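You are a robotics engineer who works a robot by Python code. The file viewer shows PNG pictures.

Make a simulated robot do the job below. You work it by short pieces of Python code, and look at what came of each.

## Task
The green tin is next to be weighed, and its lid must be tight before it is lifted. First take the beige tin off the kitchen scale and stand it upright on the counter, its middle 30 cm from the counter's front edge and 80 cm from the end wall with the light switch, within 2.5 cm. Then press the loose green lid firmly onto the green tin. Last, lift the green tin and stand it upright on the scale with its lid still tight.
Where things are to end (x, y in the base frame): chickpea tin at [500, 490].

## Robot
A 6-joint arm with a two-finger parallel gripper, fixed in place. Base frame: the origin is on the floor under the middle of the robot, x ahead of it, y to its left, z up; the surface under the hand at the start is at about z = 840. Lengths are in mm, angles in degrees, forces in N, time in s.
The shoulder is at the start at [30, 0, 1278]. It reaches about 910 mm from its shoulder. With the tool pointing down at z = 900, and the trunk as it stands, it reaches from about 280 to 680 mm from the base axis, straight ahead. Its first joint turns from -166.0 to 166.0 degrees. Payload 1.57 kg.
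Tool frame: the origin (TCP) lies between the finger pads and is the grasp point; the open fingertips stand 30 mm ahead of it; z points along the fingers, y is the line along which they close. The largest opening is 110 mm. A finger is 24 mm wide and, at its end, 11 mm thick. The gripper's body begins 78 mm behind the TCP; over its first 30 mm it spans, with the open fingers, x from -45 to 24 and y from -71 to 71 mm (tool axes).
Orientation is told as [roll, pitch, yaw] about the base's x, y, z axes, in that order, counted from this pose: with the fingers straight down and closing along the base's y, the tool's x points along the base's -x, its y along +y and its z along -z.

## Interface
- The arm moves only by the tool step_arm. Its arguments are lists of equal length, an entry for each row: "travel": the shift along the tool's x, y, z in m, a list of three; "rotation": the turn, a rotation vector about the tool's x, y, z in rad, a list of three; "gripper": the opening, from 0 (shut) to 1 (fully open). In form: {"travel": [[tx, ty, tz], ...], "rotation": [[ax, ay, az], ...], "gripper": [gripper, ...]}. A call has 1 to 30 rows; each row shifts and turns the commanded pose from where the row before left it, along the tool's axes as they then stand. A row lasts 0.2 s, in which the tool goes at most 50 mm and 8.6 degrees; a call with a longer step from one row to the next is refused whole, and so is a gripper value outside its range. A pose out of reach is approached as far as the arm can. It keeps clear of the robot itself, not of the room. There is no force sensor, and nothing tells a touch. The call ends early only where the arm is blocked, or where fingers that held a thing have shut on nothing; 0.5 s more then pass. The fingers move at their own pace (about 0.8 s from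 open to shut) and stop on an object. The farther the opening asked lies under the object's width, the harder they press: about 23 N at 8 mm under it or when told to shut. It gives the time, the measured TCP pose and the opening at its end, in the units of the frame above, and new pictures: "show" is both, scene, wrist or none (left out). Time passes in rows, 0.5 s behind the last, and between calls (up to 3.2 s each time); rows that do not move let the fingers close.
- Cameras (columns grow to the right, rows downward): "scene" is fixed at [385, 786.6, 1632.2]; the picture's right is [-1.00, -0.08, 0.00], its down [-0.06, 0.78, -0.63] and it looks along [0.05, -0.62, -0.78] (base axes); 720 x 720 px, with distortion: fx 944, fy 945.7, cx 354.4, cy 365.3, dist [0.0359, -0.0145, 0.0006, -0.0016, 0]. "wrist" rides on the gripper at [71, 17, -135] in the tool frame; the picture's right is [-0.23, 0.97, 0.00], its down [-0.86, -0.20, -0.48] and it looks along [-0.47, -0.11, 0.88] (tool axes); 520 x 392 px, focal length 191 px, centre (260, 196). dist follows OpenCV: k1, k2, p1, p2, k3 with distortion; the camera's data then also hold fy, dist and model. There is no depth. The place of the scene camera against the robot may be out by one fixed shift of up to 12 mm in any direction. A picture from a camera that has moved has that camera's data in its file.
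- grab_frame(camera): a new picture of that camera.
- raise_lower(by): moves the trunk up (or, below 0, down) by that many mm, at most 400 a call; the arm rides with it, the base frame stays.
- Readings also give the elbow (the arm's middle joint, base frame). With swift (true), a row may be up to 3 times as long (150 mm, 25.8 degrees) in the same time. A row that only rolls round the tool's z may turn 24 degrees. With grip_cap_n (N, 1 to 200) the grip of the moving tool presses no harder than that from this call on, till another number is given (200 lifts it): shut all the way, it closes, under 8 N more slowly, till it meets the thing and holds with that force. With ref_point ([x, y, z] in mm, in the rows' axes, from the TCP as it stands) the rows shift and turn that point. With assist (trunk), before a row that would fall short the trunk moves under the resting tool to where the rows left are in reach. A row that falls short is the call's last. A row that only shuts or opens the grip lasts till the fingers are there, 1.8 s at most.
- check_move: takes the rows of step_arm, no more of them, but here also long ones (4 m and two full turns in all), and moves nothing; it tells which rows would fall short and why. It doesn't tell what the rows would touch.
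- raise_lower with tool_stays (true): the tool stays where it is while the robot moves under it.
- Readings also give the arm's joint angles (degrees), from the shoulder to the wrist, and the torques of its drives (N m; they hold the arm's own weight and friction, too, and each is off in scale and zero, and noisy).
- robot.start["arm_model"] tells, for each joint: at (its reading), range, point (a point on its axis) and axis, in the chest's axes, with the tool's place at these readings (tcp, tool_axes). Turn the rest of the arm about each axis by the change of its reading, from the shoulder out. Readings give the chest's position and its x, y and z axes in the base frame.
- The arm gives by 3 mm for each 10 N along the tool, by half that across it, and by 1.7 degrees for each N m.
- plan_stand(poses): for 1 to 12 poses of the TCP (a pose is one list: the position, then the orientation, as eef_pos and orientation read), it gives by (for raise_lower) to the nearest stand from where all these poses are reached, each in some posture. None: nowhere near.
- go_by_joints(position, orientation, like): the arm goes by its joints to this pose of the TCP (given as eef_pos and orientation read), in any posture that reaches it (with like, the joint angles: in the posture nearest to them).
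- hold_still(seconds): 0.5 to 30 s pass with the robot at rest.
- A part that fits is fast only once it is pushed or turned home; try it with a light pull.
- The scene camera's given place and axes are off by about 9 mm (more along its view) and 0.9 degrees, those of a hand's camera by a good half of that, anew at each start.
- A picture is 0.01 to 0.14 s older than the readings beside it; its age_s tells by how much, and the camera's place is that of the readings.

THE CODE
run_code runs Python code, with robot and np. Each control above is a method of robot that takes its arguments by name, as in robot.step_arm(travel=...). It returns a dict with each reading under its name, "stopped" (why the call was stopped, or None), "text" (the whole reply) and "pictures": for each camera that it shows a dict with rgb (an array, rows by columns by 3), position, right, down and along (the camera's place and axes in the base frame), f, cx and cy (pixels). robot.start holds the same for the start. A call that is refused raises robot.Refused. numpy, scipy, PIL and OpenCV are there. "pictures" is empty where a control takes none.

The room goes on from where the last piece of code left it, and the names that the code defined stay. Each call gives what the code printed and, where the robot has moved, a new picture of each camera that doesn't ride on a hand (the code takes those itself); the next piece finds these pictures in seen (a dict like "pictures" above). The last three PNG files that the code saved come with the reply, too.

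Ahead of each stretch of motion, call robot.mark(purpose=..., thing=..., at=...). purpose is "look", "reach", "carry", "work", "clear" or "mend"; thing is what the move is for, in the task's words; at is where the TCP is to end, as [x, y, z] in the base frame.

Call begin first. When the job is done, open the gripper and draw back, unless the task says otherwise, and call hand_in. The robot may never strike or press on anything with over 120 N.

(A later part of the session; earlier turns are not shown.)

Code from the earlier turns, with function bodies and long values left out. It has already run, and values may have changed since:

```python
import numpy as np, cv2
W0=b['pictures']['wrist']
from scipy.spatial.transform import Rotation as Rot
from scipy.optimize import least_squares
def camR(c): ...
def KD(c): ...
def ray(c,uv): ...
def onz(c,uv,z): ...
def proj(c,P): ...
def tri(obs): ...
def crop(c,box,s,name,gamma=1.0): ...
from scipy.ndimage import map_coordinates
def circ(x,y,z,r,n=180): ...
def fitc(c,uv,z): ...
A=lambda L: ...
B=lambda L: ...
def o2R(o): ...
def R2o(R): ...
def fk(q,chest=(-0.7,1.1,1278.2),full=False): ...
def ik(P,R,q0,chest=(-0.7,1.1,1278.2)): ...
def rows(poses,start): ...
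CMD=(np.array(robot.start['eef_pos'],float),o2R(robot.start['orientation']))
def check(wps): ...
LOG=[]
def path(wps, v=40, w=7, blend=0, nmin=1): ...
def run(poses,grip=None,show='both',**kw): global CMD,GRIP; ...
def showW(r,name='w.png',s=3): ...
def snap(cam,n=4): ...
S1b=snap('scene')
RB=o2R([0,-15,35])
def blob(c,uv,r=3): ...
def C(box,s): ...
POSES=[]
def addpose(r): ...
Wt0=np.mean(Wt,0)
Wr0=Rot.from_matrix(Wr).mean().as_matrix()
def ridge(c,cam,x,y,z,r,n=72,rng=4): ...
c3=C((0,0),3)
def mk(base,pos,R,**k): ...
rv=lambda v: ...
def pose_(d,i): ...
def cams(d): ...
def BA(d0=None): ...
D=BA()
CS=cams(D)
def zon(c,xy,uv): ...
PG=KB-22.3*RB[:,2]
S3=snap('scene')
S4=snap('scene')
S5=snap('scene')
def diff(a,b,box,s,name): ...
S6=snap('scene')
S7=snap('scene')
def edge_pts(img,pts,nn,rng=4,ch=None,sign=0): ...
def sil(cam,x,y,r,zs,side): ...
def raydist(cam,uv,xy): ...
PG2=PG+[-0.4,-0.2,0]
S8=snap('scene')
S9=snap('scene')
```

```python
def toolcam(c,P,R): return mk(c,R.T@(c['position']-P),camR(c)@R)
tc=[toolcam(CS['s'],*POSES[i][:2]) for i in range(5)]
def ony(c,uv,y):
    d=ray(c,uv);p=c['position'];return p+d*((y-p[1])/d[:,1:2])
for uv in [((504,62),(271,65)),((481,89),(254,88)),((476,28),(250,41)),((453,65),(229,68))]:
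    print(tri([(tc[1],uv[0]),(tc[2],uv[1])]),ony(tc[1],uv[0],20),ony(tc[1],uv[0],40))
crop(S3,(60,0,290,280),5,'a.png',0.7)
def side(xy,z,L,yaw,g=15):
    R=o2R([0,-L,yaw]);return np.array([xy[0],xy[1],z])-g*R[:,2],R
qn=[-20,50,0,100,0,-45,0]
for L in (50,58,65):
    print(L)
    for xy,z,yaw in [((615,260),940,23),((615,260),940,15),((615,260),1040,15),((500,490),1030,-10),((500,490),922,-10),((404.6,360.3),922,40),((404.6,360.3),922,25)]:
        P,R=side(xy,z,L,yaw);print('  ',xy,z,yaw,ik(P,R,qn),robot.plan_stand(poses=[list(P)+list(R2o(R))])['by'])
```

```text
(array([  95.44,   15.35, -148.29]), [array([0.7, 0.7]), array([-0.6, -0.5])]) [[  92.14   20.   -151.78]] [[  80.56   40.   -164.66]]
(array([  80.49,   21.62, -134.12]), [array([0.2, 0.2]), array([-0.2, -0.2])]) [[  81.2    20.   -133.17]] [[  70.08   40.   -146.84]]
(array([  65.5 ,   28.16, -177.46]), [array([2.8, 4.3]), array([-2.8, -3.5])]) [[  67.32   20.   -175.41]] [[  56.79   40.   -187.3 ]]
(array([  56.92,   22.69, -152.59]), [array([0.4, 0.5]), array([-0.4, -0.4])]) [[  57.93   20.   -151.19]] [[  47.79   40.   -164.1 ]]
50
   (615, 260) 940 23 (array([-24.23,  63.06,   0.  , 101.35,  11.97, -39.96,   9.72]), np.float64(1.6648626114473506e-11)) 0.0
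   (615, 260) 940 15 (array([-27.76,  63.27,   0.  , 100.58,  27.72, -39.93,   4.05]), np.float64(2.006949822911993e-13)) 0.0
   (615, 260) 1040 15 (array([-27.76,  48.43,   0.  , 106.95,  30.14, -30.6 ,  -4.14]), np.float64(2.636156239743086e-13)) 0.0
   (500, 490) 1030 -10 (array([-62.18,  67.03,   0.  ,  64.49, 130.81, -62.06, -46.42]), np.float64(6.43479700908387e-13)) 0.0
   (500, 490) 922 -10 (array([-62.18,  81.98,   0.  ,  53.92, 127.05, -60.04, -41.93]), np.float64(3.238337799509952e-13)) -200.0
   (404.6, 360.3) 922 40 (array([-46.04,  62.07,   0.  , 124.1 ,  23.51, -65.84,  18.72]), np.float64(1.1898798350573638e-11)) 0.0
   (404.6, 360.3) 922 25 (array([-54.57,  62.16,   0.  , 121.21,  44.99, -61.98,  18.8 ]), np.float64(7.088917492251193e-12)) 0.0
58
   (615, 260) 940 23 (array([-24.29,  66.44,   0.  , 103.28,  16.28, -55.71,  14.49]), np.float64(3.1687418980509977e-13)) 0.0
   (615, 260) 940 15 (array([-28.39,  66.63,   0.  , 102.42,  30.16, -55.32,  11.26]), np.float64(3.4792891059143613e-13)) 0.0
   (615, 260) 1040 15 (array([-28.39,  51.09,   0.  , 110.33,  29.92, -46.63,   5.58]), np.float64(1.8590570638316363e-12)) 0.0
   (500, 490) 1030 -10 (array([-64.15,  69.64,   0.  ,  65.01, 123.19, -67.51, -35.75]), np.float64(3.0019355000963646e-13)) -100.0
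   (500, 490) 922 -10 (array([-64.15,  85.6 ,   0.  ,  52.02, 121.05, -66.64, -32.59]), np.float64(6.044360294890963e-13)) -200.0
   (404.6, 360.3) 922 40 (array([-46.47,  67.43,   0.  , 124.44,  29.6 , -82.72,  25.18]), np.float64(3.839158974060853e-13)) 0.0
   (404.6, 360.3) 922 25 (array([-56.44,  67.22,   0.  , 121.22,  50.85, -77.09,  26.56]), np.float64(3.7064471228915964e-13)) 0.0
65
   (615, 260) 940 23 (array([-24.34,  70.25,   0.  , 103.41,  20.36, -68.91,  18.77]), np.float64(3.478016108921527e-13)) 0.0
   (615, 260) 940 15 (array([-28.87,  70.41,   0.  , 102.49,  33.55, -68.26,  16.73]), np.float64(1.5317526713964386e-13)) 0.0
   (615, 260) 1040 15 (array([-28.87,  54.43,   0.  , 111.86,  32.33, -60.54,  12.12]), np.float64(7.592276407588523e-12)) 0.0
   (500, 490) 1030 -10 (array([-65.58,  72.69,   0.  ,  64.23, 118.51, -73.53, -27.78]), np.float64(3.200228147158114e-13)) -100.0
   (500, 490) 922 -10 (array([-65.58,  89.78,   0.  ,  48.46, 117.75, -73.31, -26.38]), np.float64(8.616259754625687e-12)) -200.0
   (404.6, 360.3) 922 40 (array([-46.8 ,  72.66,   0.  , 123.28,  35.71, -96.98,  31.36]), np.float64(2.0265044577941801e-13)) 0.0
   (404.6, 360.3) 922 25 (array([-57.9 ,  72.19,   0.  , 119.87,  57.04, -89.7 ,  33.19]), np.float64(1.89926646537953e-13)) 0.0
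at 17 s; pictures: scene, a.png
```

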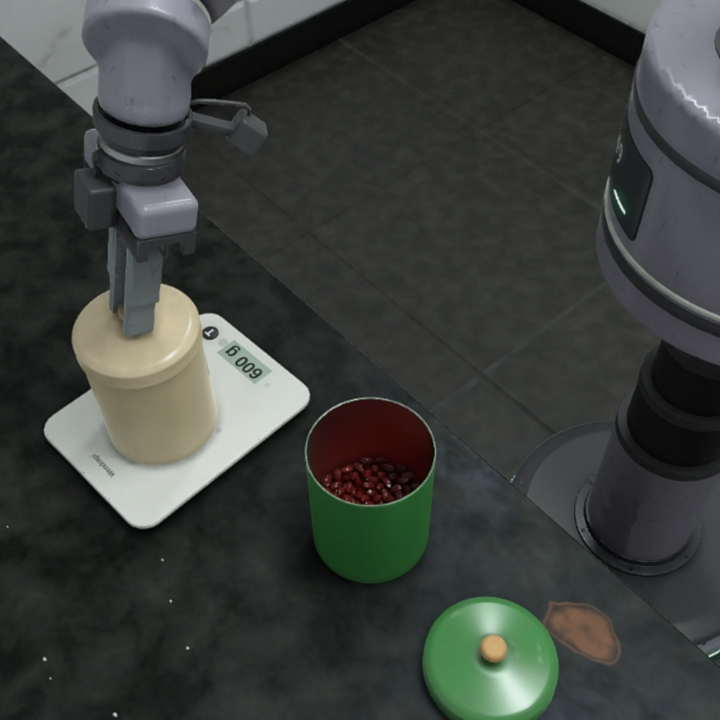

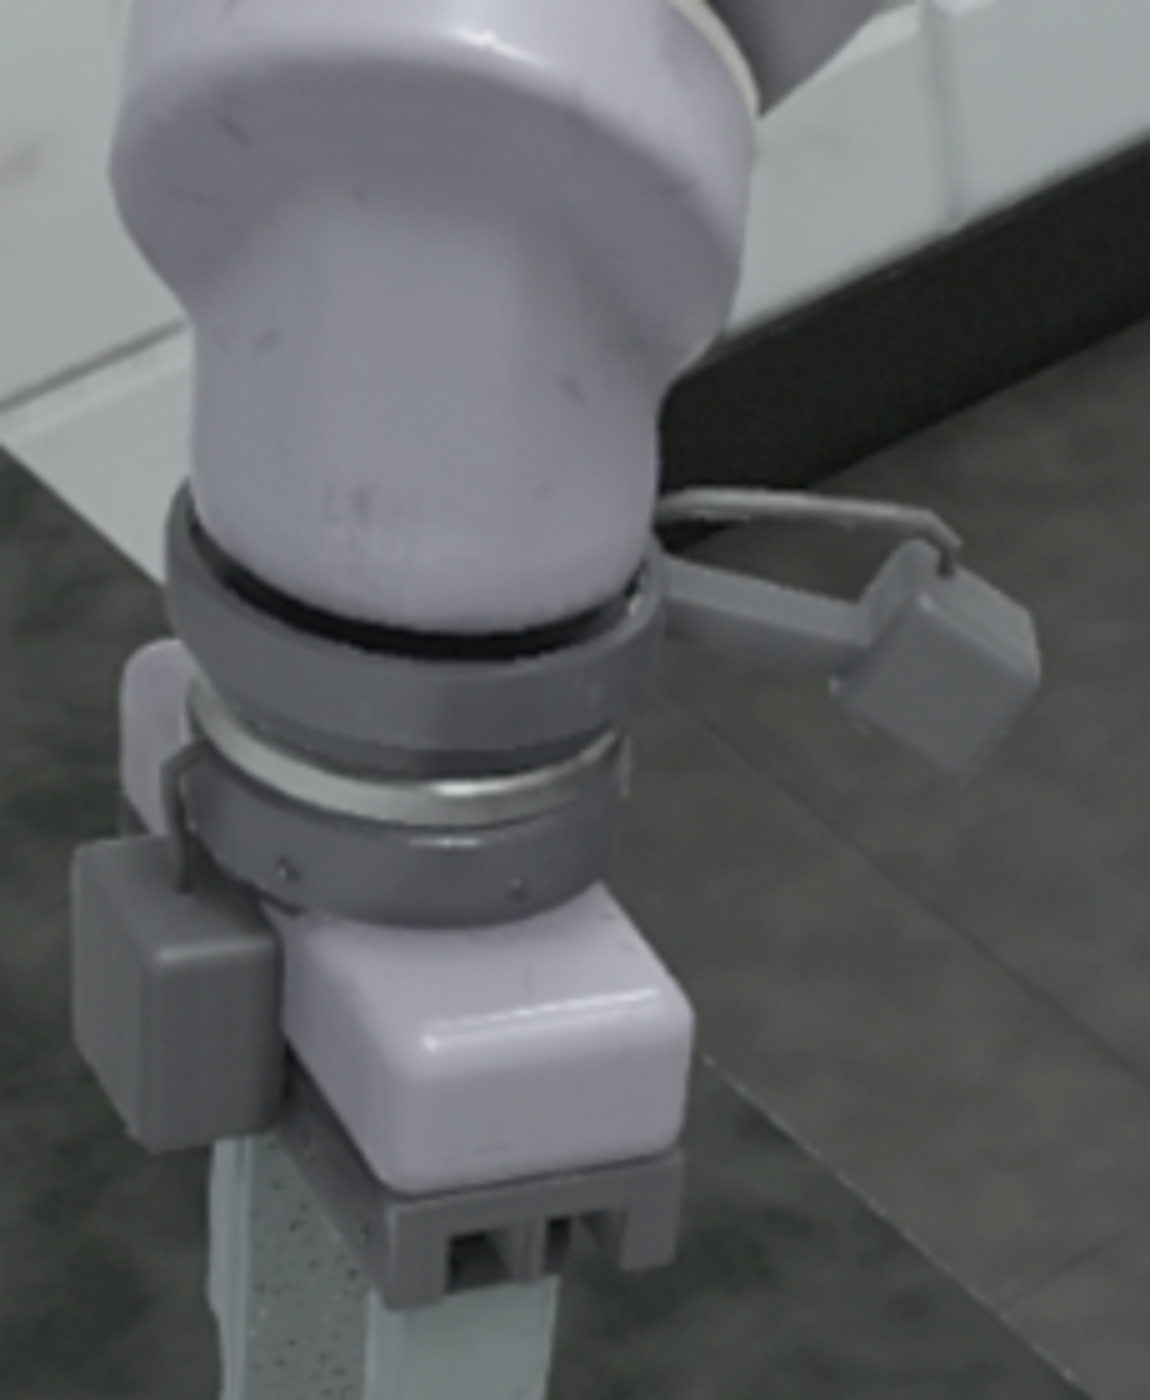

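```python
def box(x0,x1,y0,y1,z0,z1,s=4):
    g=np.meshgrid(*[np.linspace(a,b,max(2,int(abs(b-a)/s)+1)) for a,b in((x0,x1),(y0,y1),(z0,z1))]);P=np.c_[[a.ravel() for a in g]].T
    m=np.isin(P[:,0],[x0,x1])|np.isin(P[:,1],[y0,y1])|np.isin(P[:,2],[z0,z1]);return P[m]
def cylp(r,z0,z1): return np.vstack([circ(0,0,z,r,36) for z in np.linspace(z0,z1,10)])
def hand(gap):
    h=gap/2
    return {'fing':np.vstack([box(-12,12,s*h,s*(h+11),0,30,3) for s in(1,-1)]+[box(-13,13,s*h,s*(h+20),-78,0,3) for s in(1,-1)]),
    'body':np.vstack([box(-24,24,-71,71,-130,-78),box(-47,-24,-25,25,-135,-90),cylp(36,-200,-130),cylp(55,-290,-200)]),'cam':box(52,100,-8,42,-180,-128)}
def dcyl(P,c):
    a=np.linalg.norm(P[:,:2]-c[:2],axis=1)-c[2];b=np.maximum(c[3]-P[:,2],P[:,2]-c[4])
    return (np.hypot(np.maximum(a,0),np.maximum(b,0))+np.minimum(np.maximum(a,b),0)).min()
def tin(x,y,z,lid=True):
    L=[[x,y,53,z,z+134.5]]
    if lid: L+=[[x,y,55.3,z+122,z+138],[x,y,50,z+138,z+143],[x,y,25,z+143,z+147],[x,y,11,z+147,z+166]]
    return np.array(L)
def clear(poses,gap,obs):
    H=hand(gap)
    for on,O in obs.items():
        print(' ',on,{k:np.round([min(dcyl(P+v@R.T,c) for c in O) for P,R in poses]).astype(int).clip(None,99).tolist() for k,v in H.items()})
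def jpath(poses,q):
    out=[]
    for P,R in poses:
        q,e=ik(P,R,q);out.append(np.r_[q,e])
    return np.array(out)
def chk(poses):
    T,W=rows(poses,CMD);return robot.check_move(travel=T,rotation=W,gripper=[1]*len(T))['text']
def jway(qa,qb,n=8): return [fk(qa+(qb-qa)*t) for t in np.linspace(0,1,n+1)[1:]]
BX=np.array([615.2,260.4]);GX=np.array([404.6,360.3]);LX=np.array([298.1,481.])
OBS={'beige':tin(*BX,857.7),'green':tin(*GX,840,False),'lid':np.array([[*LX,56,840,866],[*LX,11,866,885]]),'table':np.array([[600,240,2000,0,858.]])}
LEAN=56;YAW=18;HG=80
Pg,Rg=side(BX,857.7+HG,LEAN,YAW);u=np.array([np.cos(np.radians(YAW)),np.sin(np.radians(YAW)),0])
Ppre=Pg-60*u+[0,0,6]
qc=np.array(LOG[-1]['joint angles'])
A1=(CMD[0]+[-12,-8,20],o2R([0,-17,33]));A2=(np.r_[BX,0]-105*u+[0,0,1000],o2R([0,-50,YAW+1]))
qa=ik(*A1,qc)[0];qb=ik(*A2,qn)[0];print(qa,qb)
ps=path([A1]+jway(qa,qb)+[(Ppre,Rg)],v=25,w=5,blend=12)
print(len(ps));print(np.c_[[p for p,_ in ps],[R2o(r) for _,r in ps],jpath(ps,qc)]);clear(ps+[(Pg,Rg)],110,OBS)
carry=[side(BX,1030,LEAN,YAW),side((575,385),1035,LEAN,6),side((500,490),1030,LEAN,-9),side((500,490),840+HG,LEAN,-9)]
print(chk(ps+[(Pg,Rg)]+carry))
```

```text
[-22.37  50.05   0.    80.9   -3.91  37.64 -24.73] [-28.21  50.45   0.   124.56  23.84 -52.56  12.74]
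13
[[ 605.4   254.33 1044.56   -0.01  -15.64   34.36  -22.51   53.58    0.     76.08   -5.04   40.8   -26.47    0.  ]
 [ 598.55  250.55 1052.85   -0.    -16.93   33.07  -22.47   50.89    0.     80.28   -3.88   37.46  -24.64    0.  ]
 [ 593.25  252.66 1038.91   -0.51  -21.13   31.17  -23.1    50.      0.     86.64   -0.31   26.01  -19.93    0.  ]
 [ 587.33  254.69 1022.47   -0.78  -25.37   29.12  -23.86   50.06    0.     92.3     3.31   14.31  -15.09    0.  ]
 [ 579.46  254.5  1009.79   -0.85  -29.62   26.97  -24.61   50.11    0.     97.88    7.07    2.76  -10.51    0.  ]
 [ 569.63  252.08 1000.74   -0.77  -33.9    24.83  -25.35   50.16    0.    103.48   10.28   -8.79   -5.37    0.  ]
 [ 557.68  247.54  995.4    -0.59  -38.25   22.77  -26.12   50.21    0.    109.15   13.92  -20.51   -0.55    0.  ]
 [ 543.35  241.05  993.96   -0.35  -42.72   20.96  -26.9    50.26    0.    114.99   17.64  -32.57    4.44    0.  ]
 [ 526.21  232.99  996.79   -0.12  -47.32   19.58  -27.72   50.32    0.    121.07   21.49  -45.13    9.65    0.  ]
 [ 520.96  229.79  991.42   -0.01  -51.06   18.83  -28.21   52.66    0.    123.09   24.51  -54.69   13.54    0.  ]
 [ 533.56  233.87  971.82   -0.02  -53.53   18.43  -28.22   57.69    0.    119.45   26.09  -59.28   15.24    0.  ]
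 [ 542.06  236.64  958.66   -0.01  -55.18   18.15  -28.23   61.02    0.    116.73   27.11  -62.     16.23    0.  ]
 [ 546.31  238.02  952.09    0.    -56.     18.    -28.23   62.68    0.    115.29   27.6   -63.26   16.68    0.  ]]
  beige {'fing': [13, 22, 9, -3, -8, -6, 0, 10, 26, 31, 24, 18, 16, 2], 'body': [98, 99, 97, 84, 78, 75, 79, 89, 99, 99, 89, 77, 71, 15], 'cam': [99, 99, 99, 99, 99, 99, 99, 99, 99, 99, 99, 99, 99, 92]}
  green {'fing': [99, 99, 99, 99, 90, 79, 69, 60, 52, 48, 43, 39, 37, 67], 'body': [99, 99, 99, 99, 99, 92, 80, 71, 68, 60, 44, 39, 37, 49], 'cam': [99, 99, 99, 99, 99, 99, 99, 97, 99, 98, 82, 74, 71, 65]}
  lid {'fing': [99, 99, 99, 99, 99, 99, 99, 99, 99, 99, 99, 99, 99, 99], 'body': [99, 99, 99, 99, 99, 99, 99, 99, 99, 99, 99, 99, 99, 99], 'cam': [99, 99, 99, 99, 99, 99, 99, 99, 99, 99, 99, 99, 99, 99]}
  table {'fing': [99, 99, 99, 99, 99, 99, 99, 99, 99, 99, 86, 74, 67, 61], 'body': [99, 99, 99, 99, 99, 99, 99, 99, 99, 99, 99, 99, 99, 99], 'cam': [99, 99, 99, 99, 99, 99, 99, 99, 99, 99, 99, 92, 83, 77]}
every row is in reach
at 17 s; pictures: scene
```

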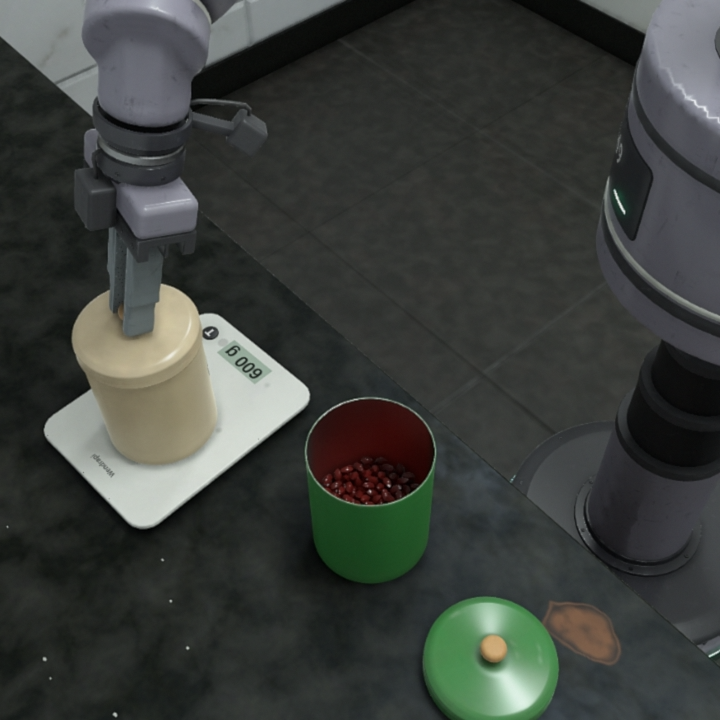

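```python
def hway(pts,qa,qb,n=10):
    pts=np.array(pts,float);S=np.r_[0,np.cumsum(np.linalg.norm(np.diff(pts,axis=0),axis=1))];S/=S[-1];out=[]
    for t in np.linspace(0,1,n+1)[1:]:
        P=np.array([np.interp(t,S,pts[:,k]) for k in range(3)]);q=qa+(qb-qa)*t
        def f(x):
            q[[0,1,3]]=x;return fk(q)[0]-P
        f(least_squares(f,q[[0,1,3]].copy()).x);out.append((P,Rot.from_matrix(fk(q)[1]).as_matrix()))
    return out
A2=(np.r_[BX,0]-98*u+[0,0,1000],o2R([0,-50,YAW+1]));qb=ik(*A2,qn)[0]
ps=path([A1]+hway([A1[0],np.r_[BX,0]-78*u+[0,0,1045],A2[0]],qa,qb)+[(Ppre,Rg)],v=25,w=5,blend=12)
print(len(ps));print(np.c_[[p for p,_ in ps],[R2o(r) for _,r in ps],jpath(ps,qc)]);clear(ps+[(Pg,Rg)],110,{k:OBS[k] for k in('beige','green')})
print(chk(ps+[(Pg,Rg)]+carry))
```

```text
13
[[ 605.45  254.36 1044.47   -0.01  -15.64   34.37  -22.51   53.6     0.     76.04   -5.04   40.82  -26.48    0.  ]
 [ 597.59  249.78 1054.73   -0.    -16.91   33.09  -22.43   50.54    0.     80.61   -3.88   37.53  -24.73    0.  ]
 [ 584.5   246.05 1055.14   -0.49  -20.92   31.04  -22.84   46.89    0.     89.45   -0.5    26.6   -20.17    0.  ]
 [ 571.5   243.13 1052.11   -0.78  -25.08   28.97  -23.42   44.34    0.     97.37    2.96   15.42  -15.56    0.  ]
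 [ 558.65  240.25 1049.11   -0.88  -29.29   26.91  -24.11   42.47    0.    104.49    6.42    4.35  -11.04    0.  ]
 [ 546.23  237.42 1045.37   -0.82  -33.56   24.92  -24.92   41.44    0.    110.87    9.64   -6.85   -6.18    0.  ]
 [ 537.64  235.17 1036.43   -0.64  -37.88   22.96  -25.75   42.2     0.    115.68   13.26  -18.36   -1.49    0.  ]
 [ 531.87  233.32 1023.35   -0.4   -42.28   21.15  -26.58   44.59    0.    119.13   16.94  -30.28    3.42    0.  ]
 [ 526.07  231.44 1009.64   -0.14  -46.8    19.68  -27.45   47.91    0.    121.81   20.76  -42.58    8.52    0.  ]
 [ 525.64  231.3   993.44   -0.01  -50.8    18.87  -28.03   52.36    0.    122.21   23.97  -52.99   12.78    0.  ]
 [ 535.78  234.59  972.84   -0.02  -53.4    18.45  -28.14   57.51    0.    119.06   25.82  -58.47   14.87    0.  ]
 [ 542.8   236.88  959.01   -0.01  -55.13   18.15  -28.2    60.96    0.    116.61   27.01  -61.73   16.1     0.  ]
 [ 546.31  238.02  952.09    0.    -56.     18.    -28.23   62.68    0.    115.29   27.6   -63.26   16.68    0.  ]]
  beige {'fing': [13, 24, 26, 26, 28, 31, 30, 26, 27, 28, 22, 18, 16, 2], 'body': [98, 99, 99, 99, 99, 99, 99, 99, 99, 99, 88, 76, 71, 15], 'cam': [99, 99, 99, 99, 99, 99, 99, 99, 99, 99, 99, 99, 99, 92]}
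  green {'fing': [99, 99, 99, 99, 98, 90, 80, 69, 60, 51, 44, 39, 37, 67], 'body': [99, 99, 99, 99, 99, 99, 99, 98, 80, 62, 45, 39, 37, 49], 'cam': [99, 99, 99, 99, 99, 99, 99, 99, 99, 97, 82, 74, 71, 65]}
every row is in reach
at 17 s; pictures: scene
```

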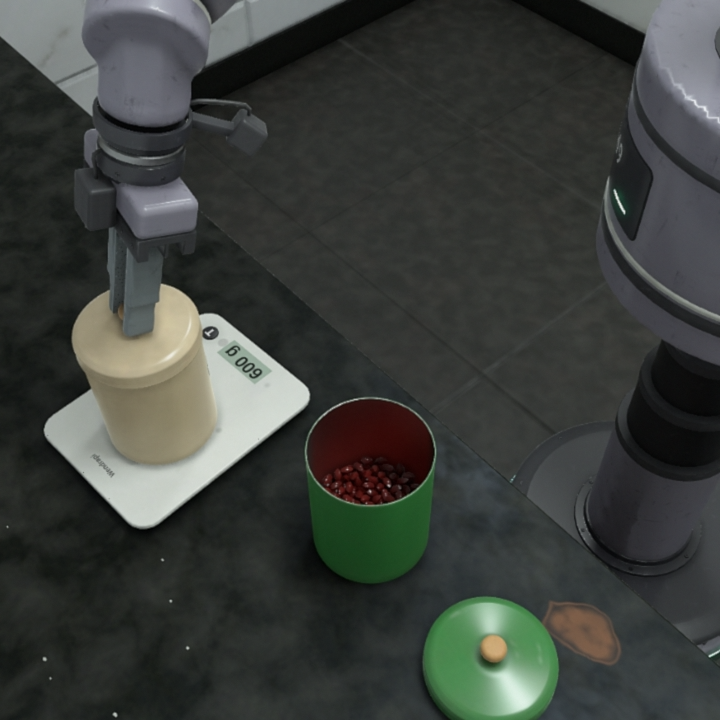

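```python
Ppre=Pg-50*u
ps=path([A1]+hway([A1[0],np.r_[BX,0]-78*u+[0,0,1045],A2[0]],qa,qb)+[(Pg-66*u+[0,0,6],Rg),(Ppre,Rg)],v=25,w=5,blend=12)
clear(ps,110,{'beige':OBS['beige']})
low=(CMD[0]-[0,0,1.0],CMD[1])
robot.mark(purpose='reach',thing='beige tin',at=Pg.tolist())
r=run([low,low]+ps,grip=[0,0.33]+[1]*len(ps))
W10=snap('wrist');S10=snap('scene');i10=addpose(r);showW(r)
```

```text
beige {'fing': [14, 24, 26, 26, 29, 31, 28, 26, 29, 26, 21, 14, 10], 'body': [99, 99, 99, 99, 99, 99, 99, 99, 99, 98, 81, 68, 60], 'cam': [99, 99, 99, 99, 99, 99, 99, 99, 99, 99, 99, 99, 99]}
# 9 rows 15 stopped None cmd [555.82 241.11 946.09] [  0. -56.  18.]
time: 21.2
eef_pos: [555.6, 239.2, 946.4]
orientation: [0.1, -56.1, 17.9]
finger_gap: 110.2
joint angles: [-28.1, 63.9, 0.0, 113.0, 27.1, -62.0, 16.1]
joint torques: [-0.35, -18.91, -0.47, -2.27, -0.15, -0.89, 0.22]
elbow: [318.0, 152.1, 1395.4]
joints allow a turn about the tool's z of: [150.0, -180.0]
trunk travel left (down, up): [-271.0, 319.0]
chest position: [0.0, 0.7, 1277.6]
chest axes: [[1.0, 0.0, 0.0001], [0.0, 1.0, 0.0], [-0.0001, 0.0, 1.0]]
at 21 s; pictures: scene, w.png
```

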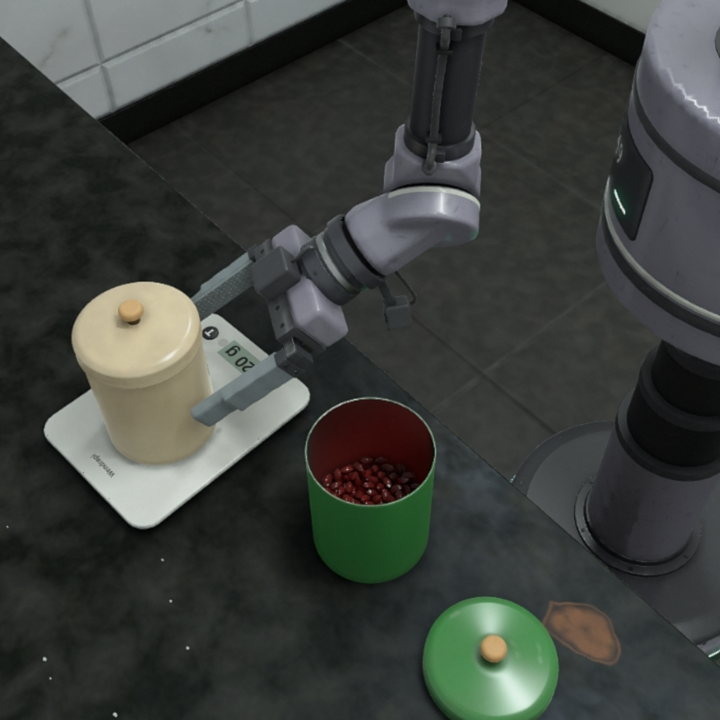

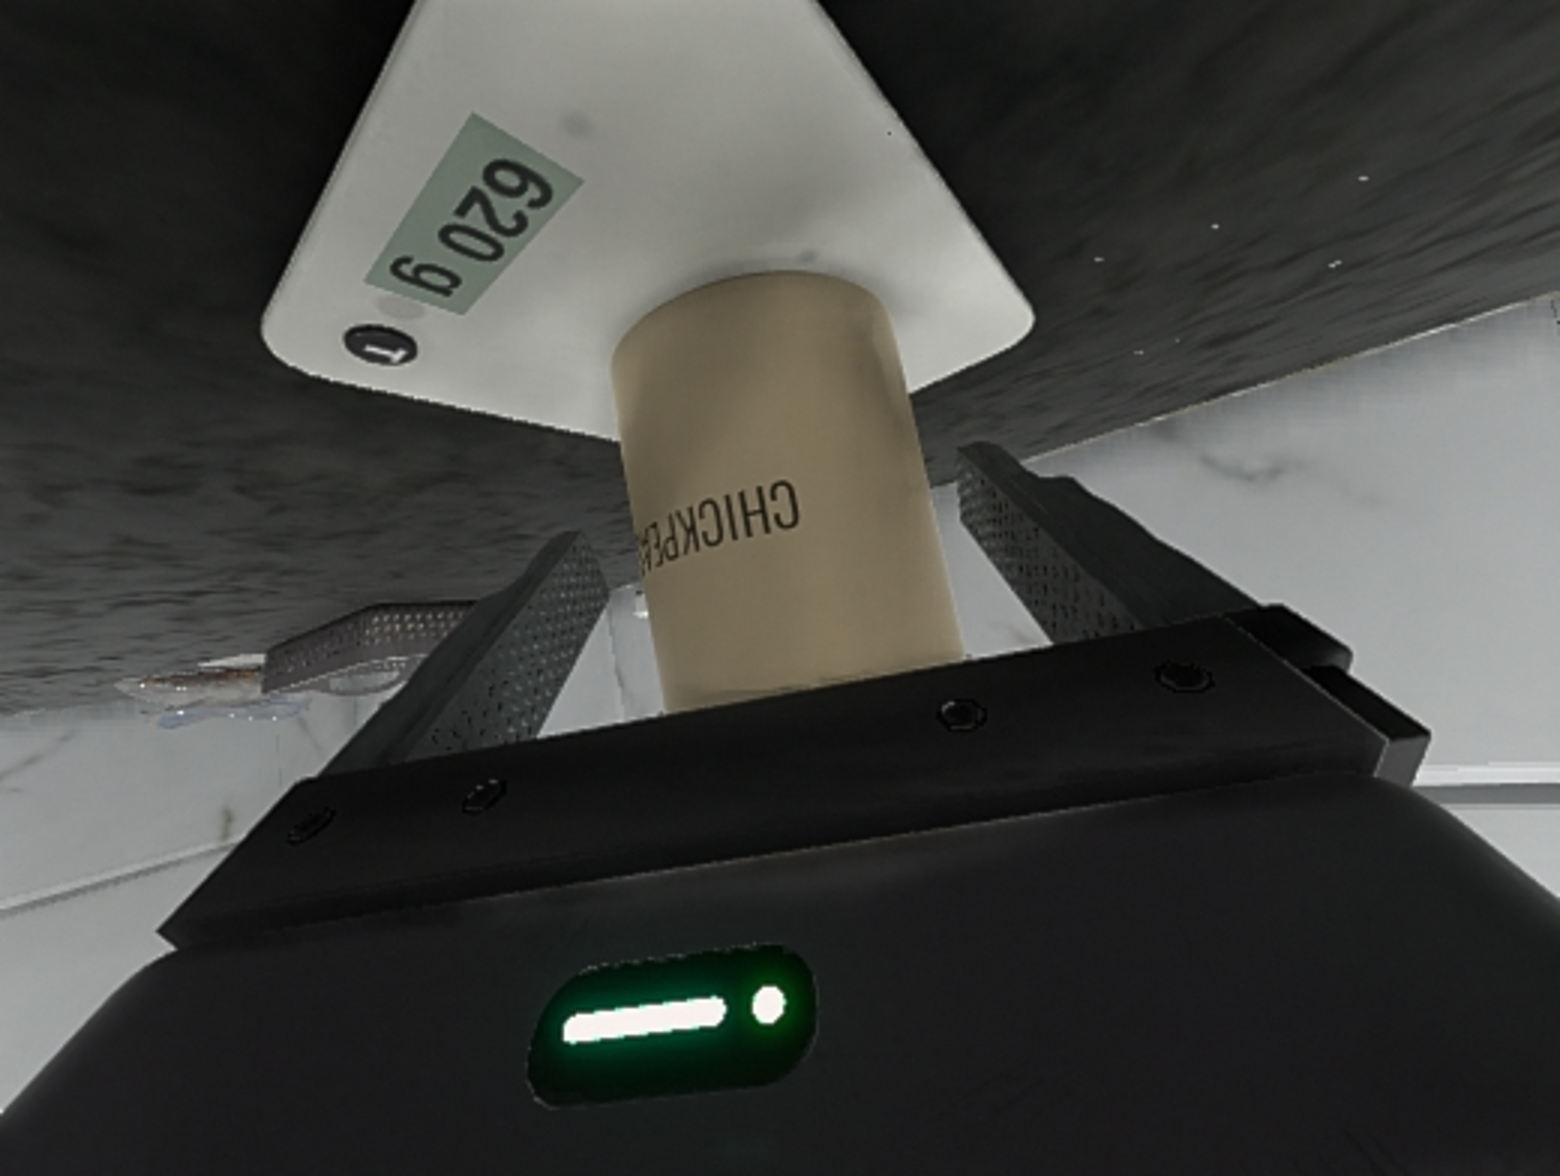

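```python
diff(S1b,S10,(50,250,240,480),6,'c.png');crop(W10,(110,20,350,240),6,'a.png',0.8)
def wcam(P,R): return mk(W0,P+R@(Wt0+D['w'][:3]),rv(D['w'][3:])@Wr0@R.T,cx=259.5,cy=195.5)
def fit_tin(cam,img,xy,zs,ch,r=53.):
    E=[]
    for sd in(1,-1):
        p,n=sil(cam,*xy,r,zs,sd);e,st=edge_pts(img,p,n,3.5,ch=ch);print(sd,raydist(cam,e,xy),st.round());E.append(e)
    E=np.vstack(E);return least_squares(lambda x:raydist(cam,E,x)-r,xy,loss='soft_l1',f_scale=.3).x,E
P,R,_=POSES[i10];cw=wcam(P,R)
for ch in ([1/3]*3,[1,0,-1]):
    xy,E=fit_tin(cw,W10['rgb'],BX,np.arange(868,976,8.),ch);print(xy,R.T@(np.r_[xy,938]-P))
for k,uv in dict(T=(381,345),d1=(364,282),d2=(473,112),d3=(584,182),d4=(463,315),sp1=(577,124)).items(): print(k,proj(cw,D['L'+k])[0]-c3(*uv))
```

```text
1 [53.51 53.83 54.91 54.75 54.58 54.69 54.8  49.95 53.04 54.82 54.58 54.3  54.24 54.  ] [18. 25. 21. 36. 35. 34. 25. 30. 38. 31. 69. 27. 26. 20.]
-1 [51.8  51.9  52.1  52.47 52.34 52.38 52.4  51.9  51.47 51.18 51.28 51.34 51.4  51.54] [28. 39. 67. 41. 30. 33. 28. 10. 14. 12. 14. 16. 16. 15.]
[615.14 259.02] [-28.03   0.46  56.77]
1 [54.14 54.29 54.49 54.69 54.74 54.78 54.74 54.62 54.31 54.11 54.37 54.27 54.29 54.46] [ 7.  8.  8.  9. 10.  9.  8.  8.  8.  8.  9.  9.  8.  9.]
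-1 [51.82 51.82 51.89 52.51 52.48 52.43 52.33 52.27 51.93 52.13 52.11 52.06 51.99 51.99] [ 8.  7.  8.  9. 10.  9.  9.  9. 10. 10. 10. 10. 10. 10.]
[614.43 258.97] [-27.64   0.63  56.19]
T [ 1.87 -1.06]
d1 [ 2.54 -0.67]
d2 [3.45 0.24]
d3 [ 2.15 -1.25]
d4 [ 1.98 -0.49]
sp1 [2.2  0.76]
at 21 s; pictures: c.png, a.png
```

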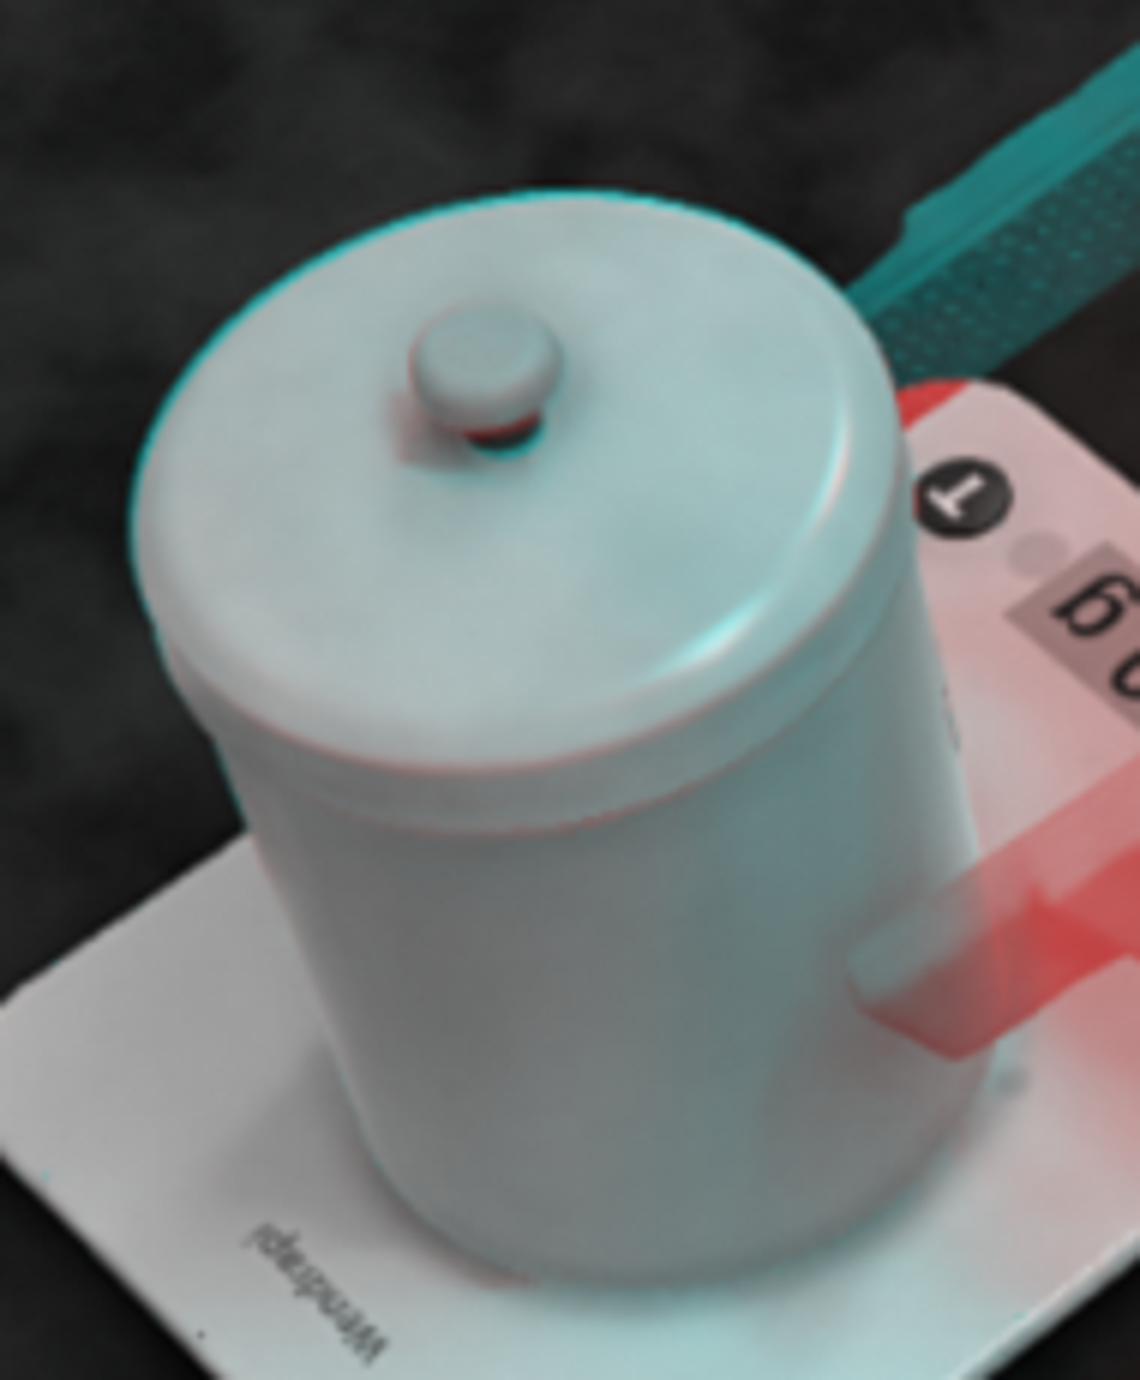

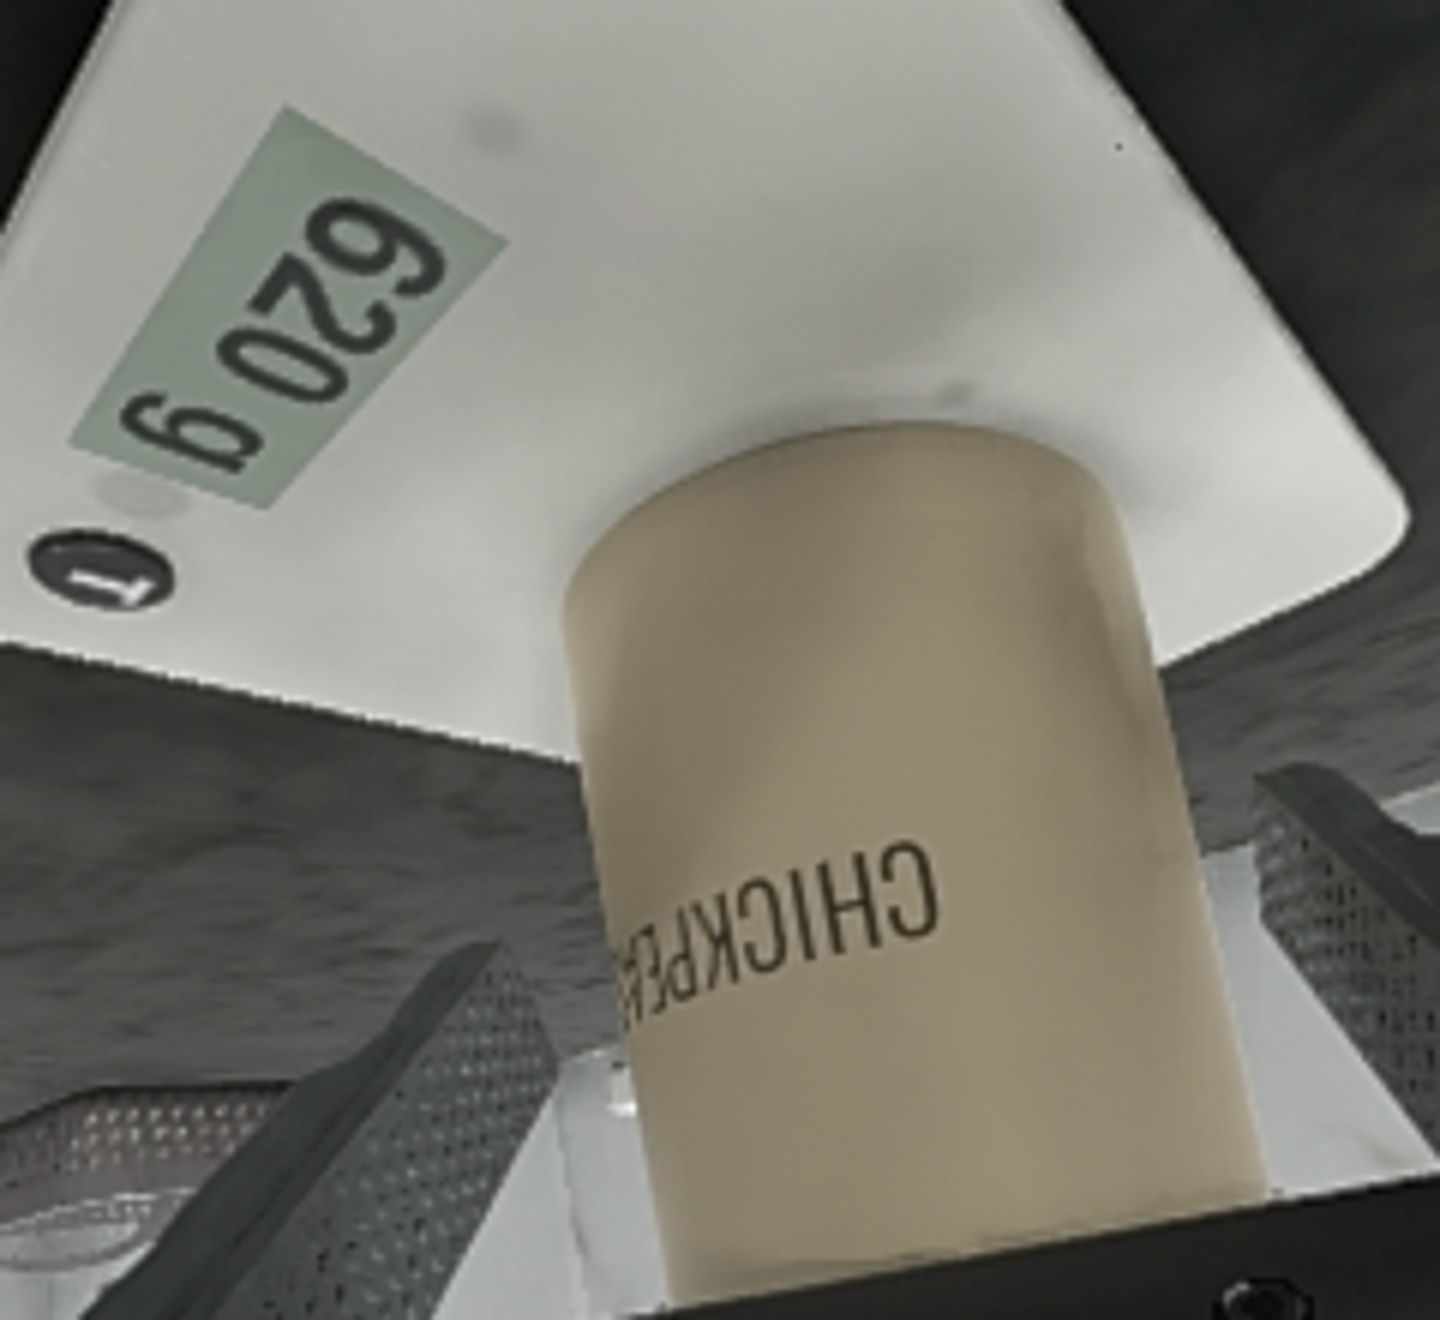

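```python
def arc(cam,x,y,z,r,a0,a1,n=15):
    t=np.radians(np.linspace(a0,a1,n));P=np.c_[x+r*np.cos(t),y+r*np.sin(t),np.full(n,z)];p=proj(cam,P)
    tt=proj(cam,P+np.c_[-np.sin(t),np.cos(t),0*t]*.1)-p;nn=np.c_[tt[:,1],-tt[:,0]];nn/=np.linalg.norm(nn,axis=1,keepdims=True)
    sg=np.sign(((proj(cam,P+np.c_[np.cos(t),np.sin(t),0*t])-p)*nn).sum(1));return p,nn*sg[:,None]
cs=CS['s']
for nm,S in (('S1',S1b),('S3',S3),('S5',S5),('S6',S6),('S7',S7),('S8',S8),('S9',S9),('S10',S10)):
    o=[]
    for (z,rr,a0,a1,sg,ch) in [(996,55,-30,0,-1,None),(996,55,-125,-100,-1,None),(996,55,10,30,-1,None),(995,55,90,140,-1,None),(980,55,100,150,-1,None),(859,52.7,80,150,-1,[1,0,-1])]:
        p,n=arc(cs,615,260.4,z,rr,a0,a1);e,st=edge_pts(S['rgb'],p,n,3.5,ch=ch,sign=sg);o.append(np.median(((e-p)*n).sum(1)))
    print(nm,np.array(o))
diff(S9,S10,(50,250,240,480),6,'c.png')
```

```text
S1 [-1.18 -0.51 -0.67  0.39  0.13 -0.06]
S3 [-1.16 -0.41 -0.62  0.38  0.17 -0.05]
S5 [-1.02 -0.52 -0.49  0.27  0.03 -0.16]
S6 [-1.02 -0.56 -0.47  0.3   0.07 -0.18]
S7 [ 1.2   0.82  0.76 -1.92 -2.22 -0.24]
S8 [-0.8  -0.66 -0.28  0.15 -0.02 -0.26]
S9 [-0.08  0.22 -0.03 -0.84 -1.01 -0.23]
S10 [ 0.15  0.31  0.07 -1.01 -1.29 -0.21]
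at 21 s; pictures: c.png
```

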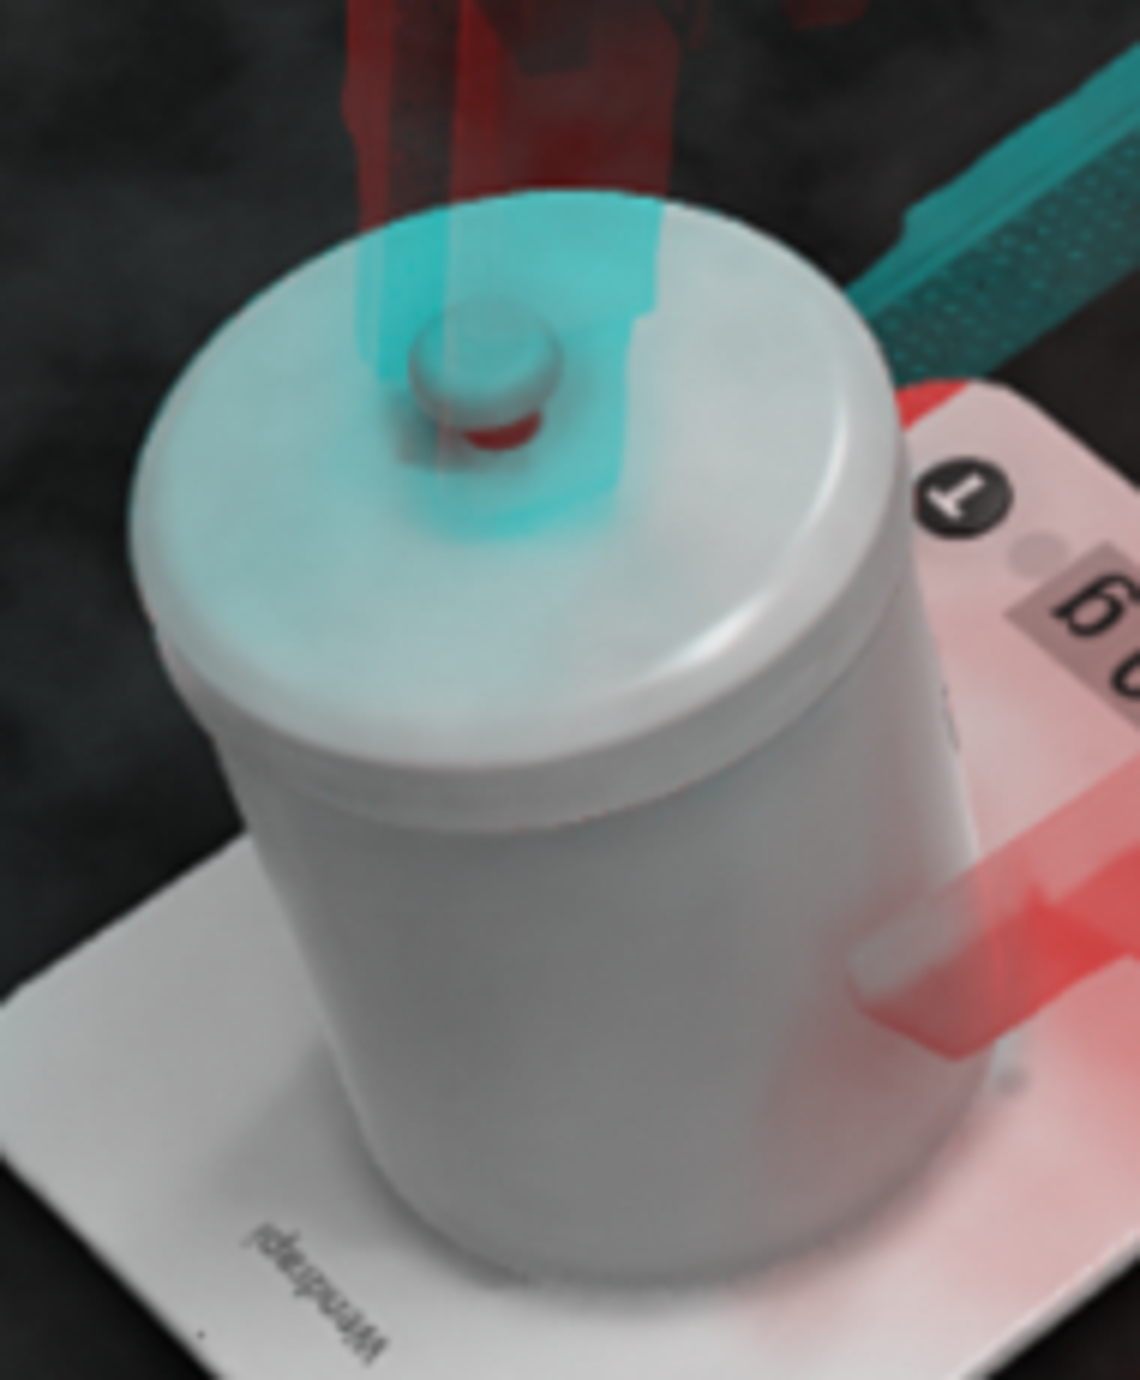

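```python
vv=np.array([-u[1],u[0],0]);Pg2=Pg+0.3*vv-0.5*u
ps=path([(Pg2,Rg)],v=9)
r=run(ps+[ps[-1]],grip=[1]*len(ps)+[0.8])
W11=snap('wrist');S11=snap('scene');i11=addpose(r);showW(r);diff(S10,S11,(30,200,330,500),4,'c.png')
```

```text
# 10 rows 9 stopped None cmd [602.8  256.69 946.09] [  0. -56.  18.]
time: 23.5
eef_pos: [602.7, 255.1, 946.2]
orientation: [0.1, -56.1, 17.8]
finger_gap: 105.6
joint angles: [-27.0, 65.8, 0.0, 102.6, 24.5, -52.0, 11.2]
joint torques: [-0.34, -20.15, -0.76, -3.52, -0.28, -0.83, 0.1]
elbow: [322.4, 148.0, 1384.4]
joints allow a turn about the tool's z of: [160.0, -180.0]
trunk travel left (down, up): [-271.0, 319.0]
chest position: [0.1, 0.7, 1277.6]
chest axes: [[1.0, 0.0, 0.0001], [0.0, 1.0, 0.0], [-0.0001, 0.0, 1.0]]
at 24 s; pictures: scene, w.png, c.png
```

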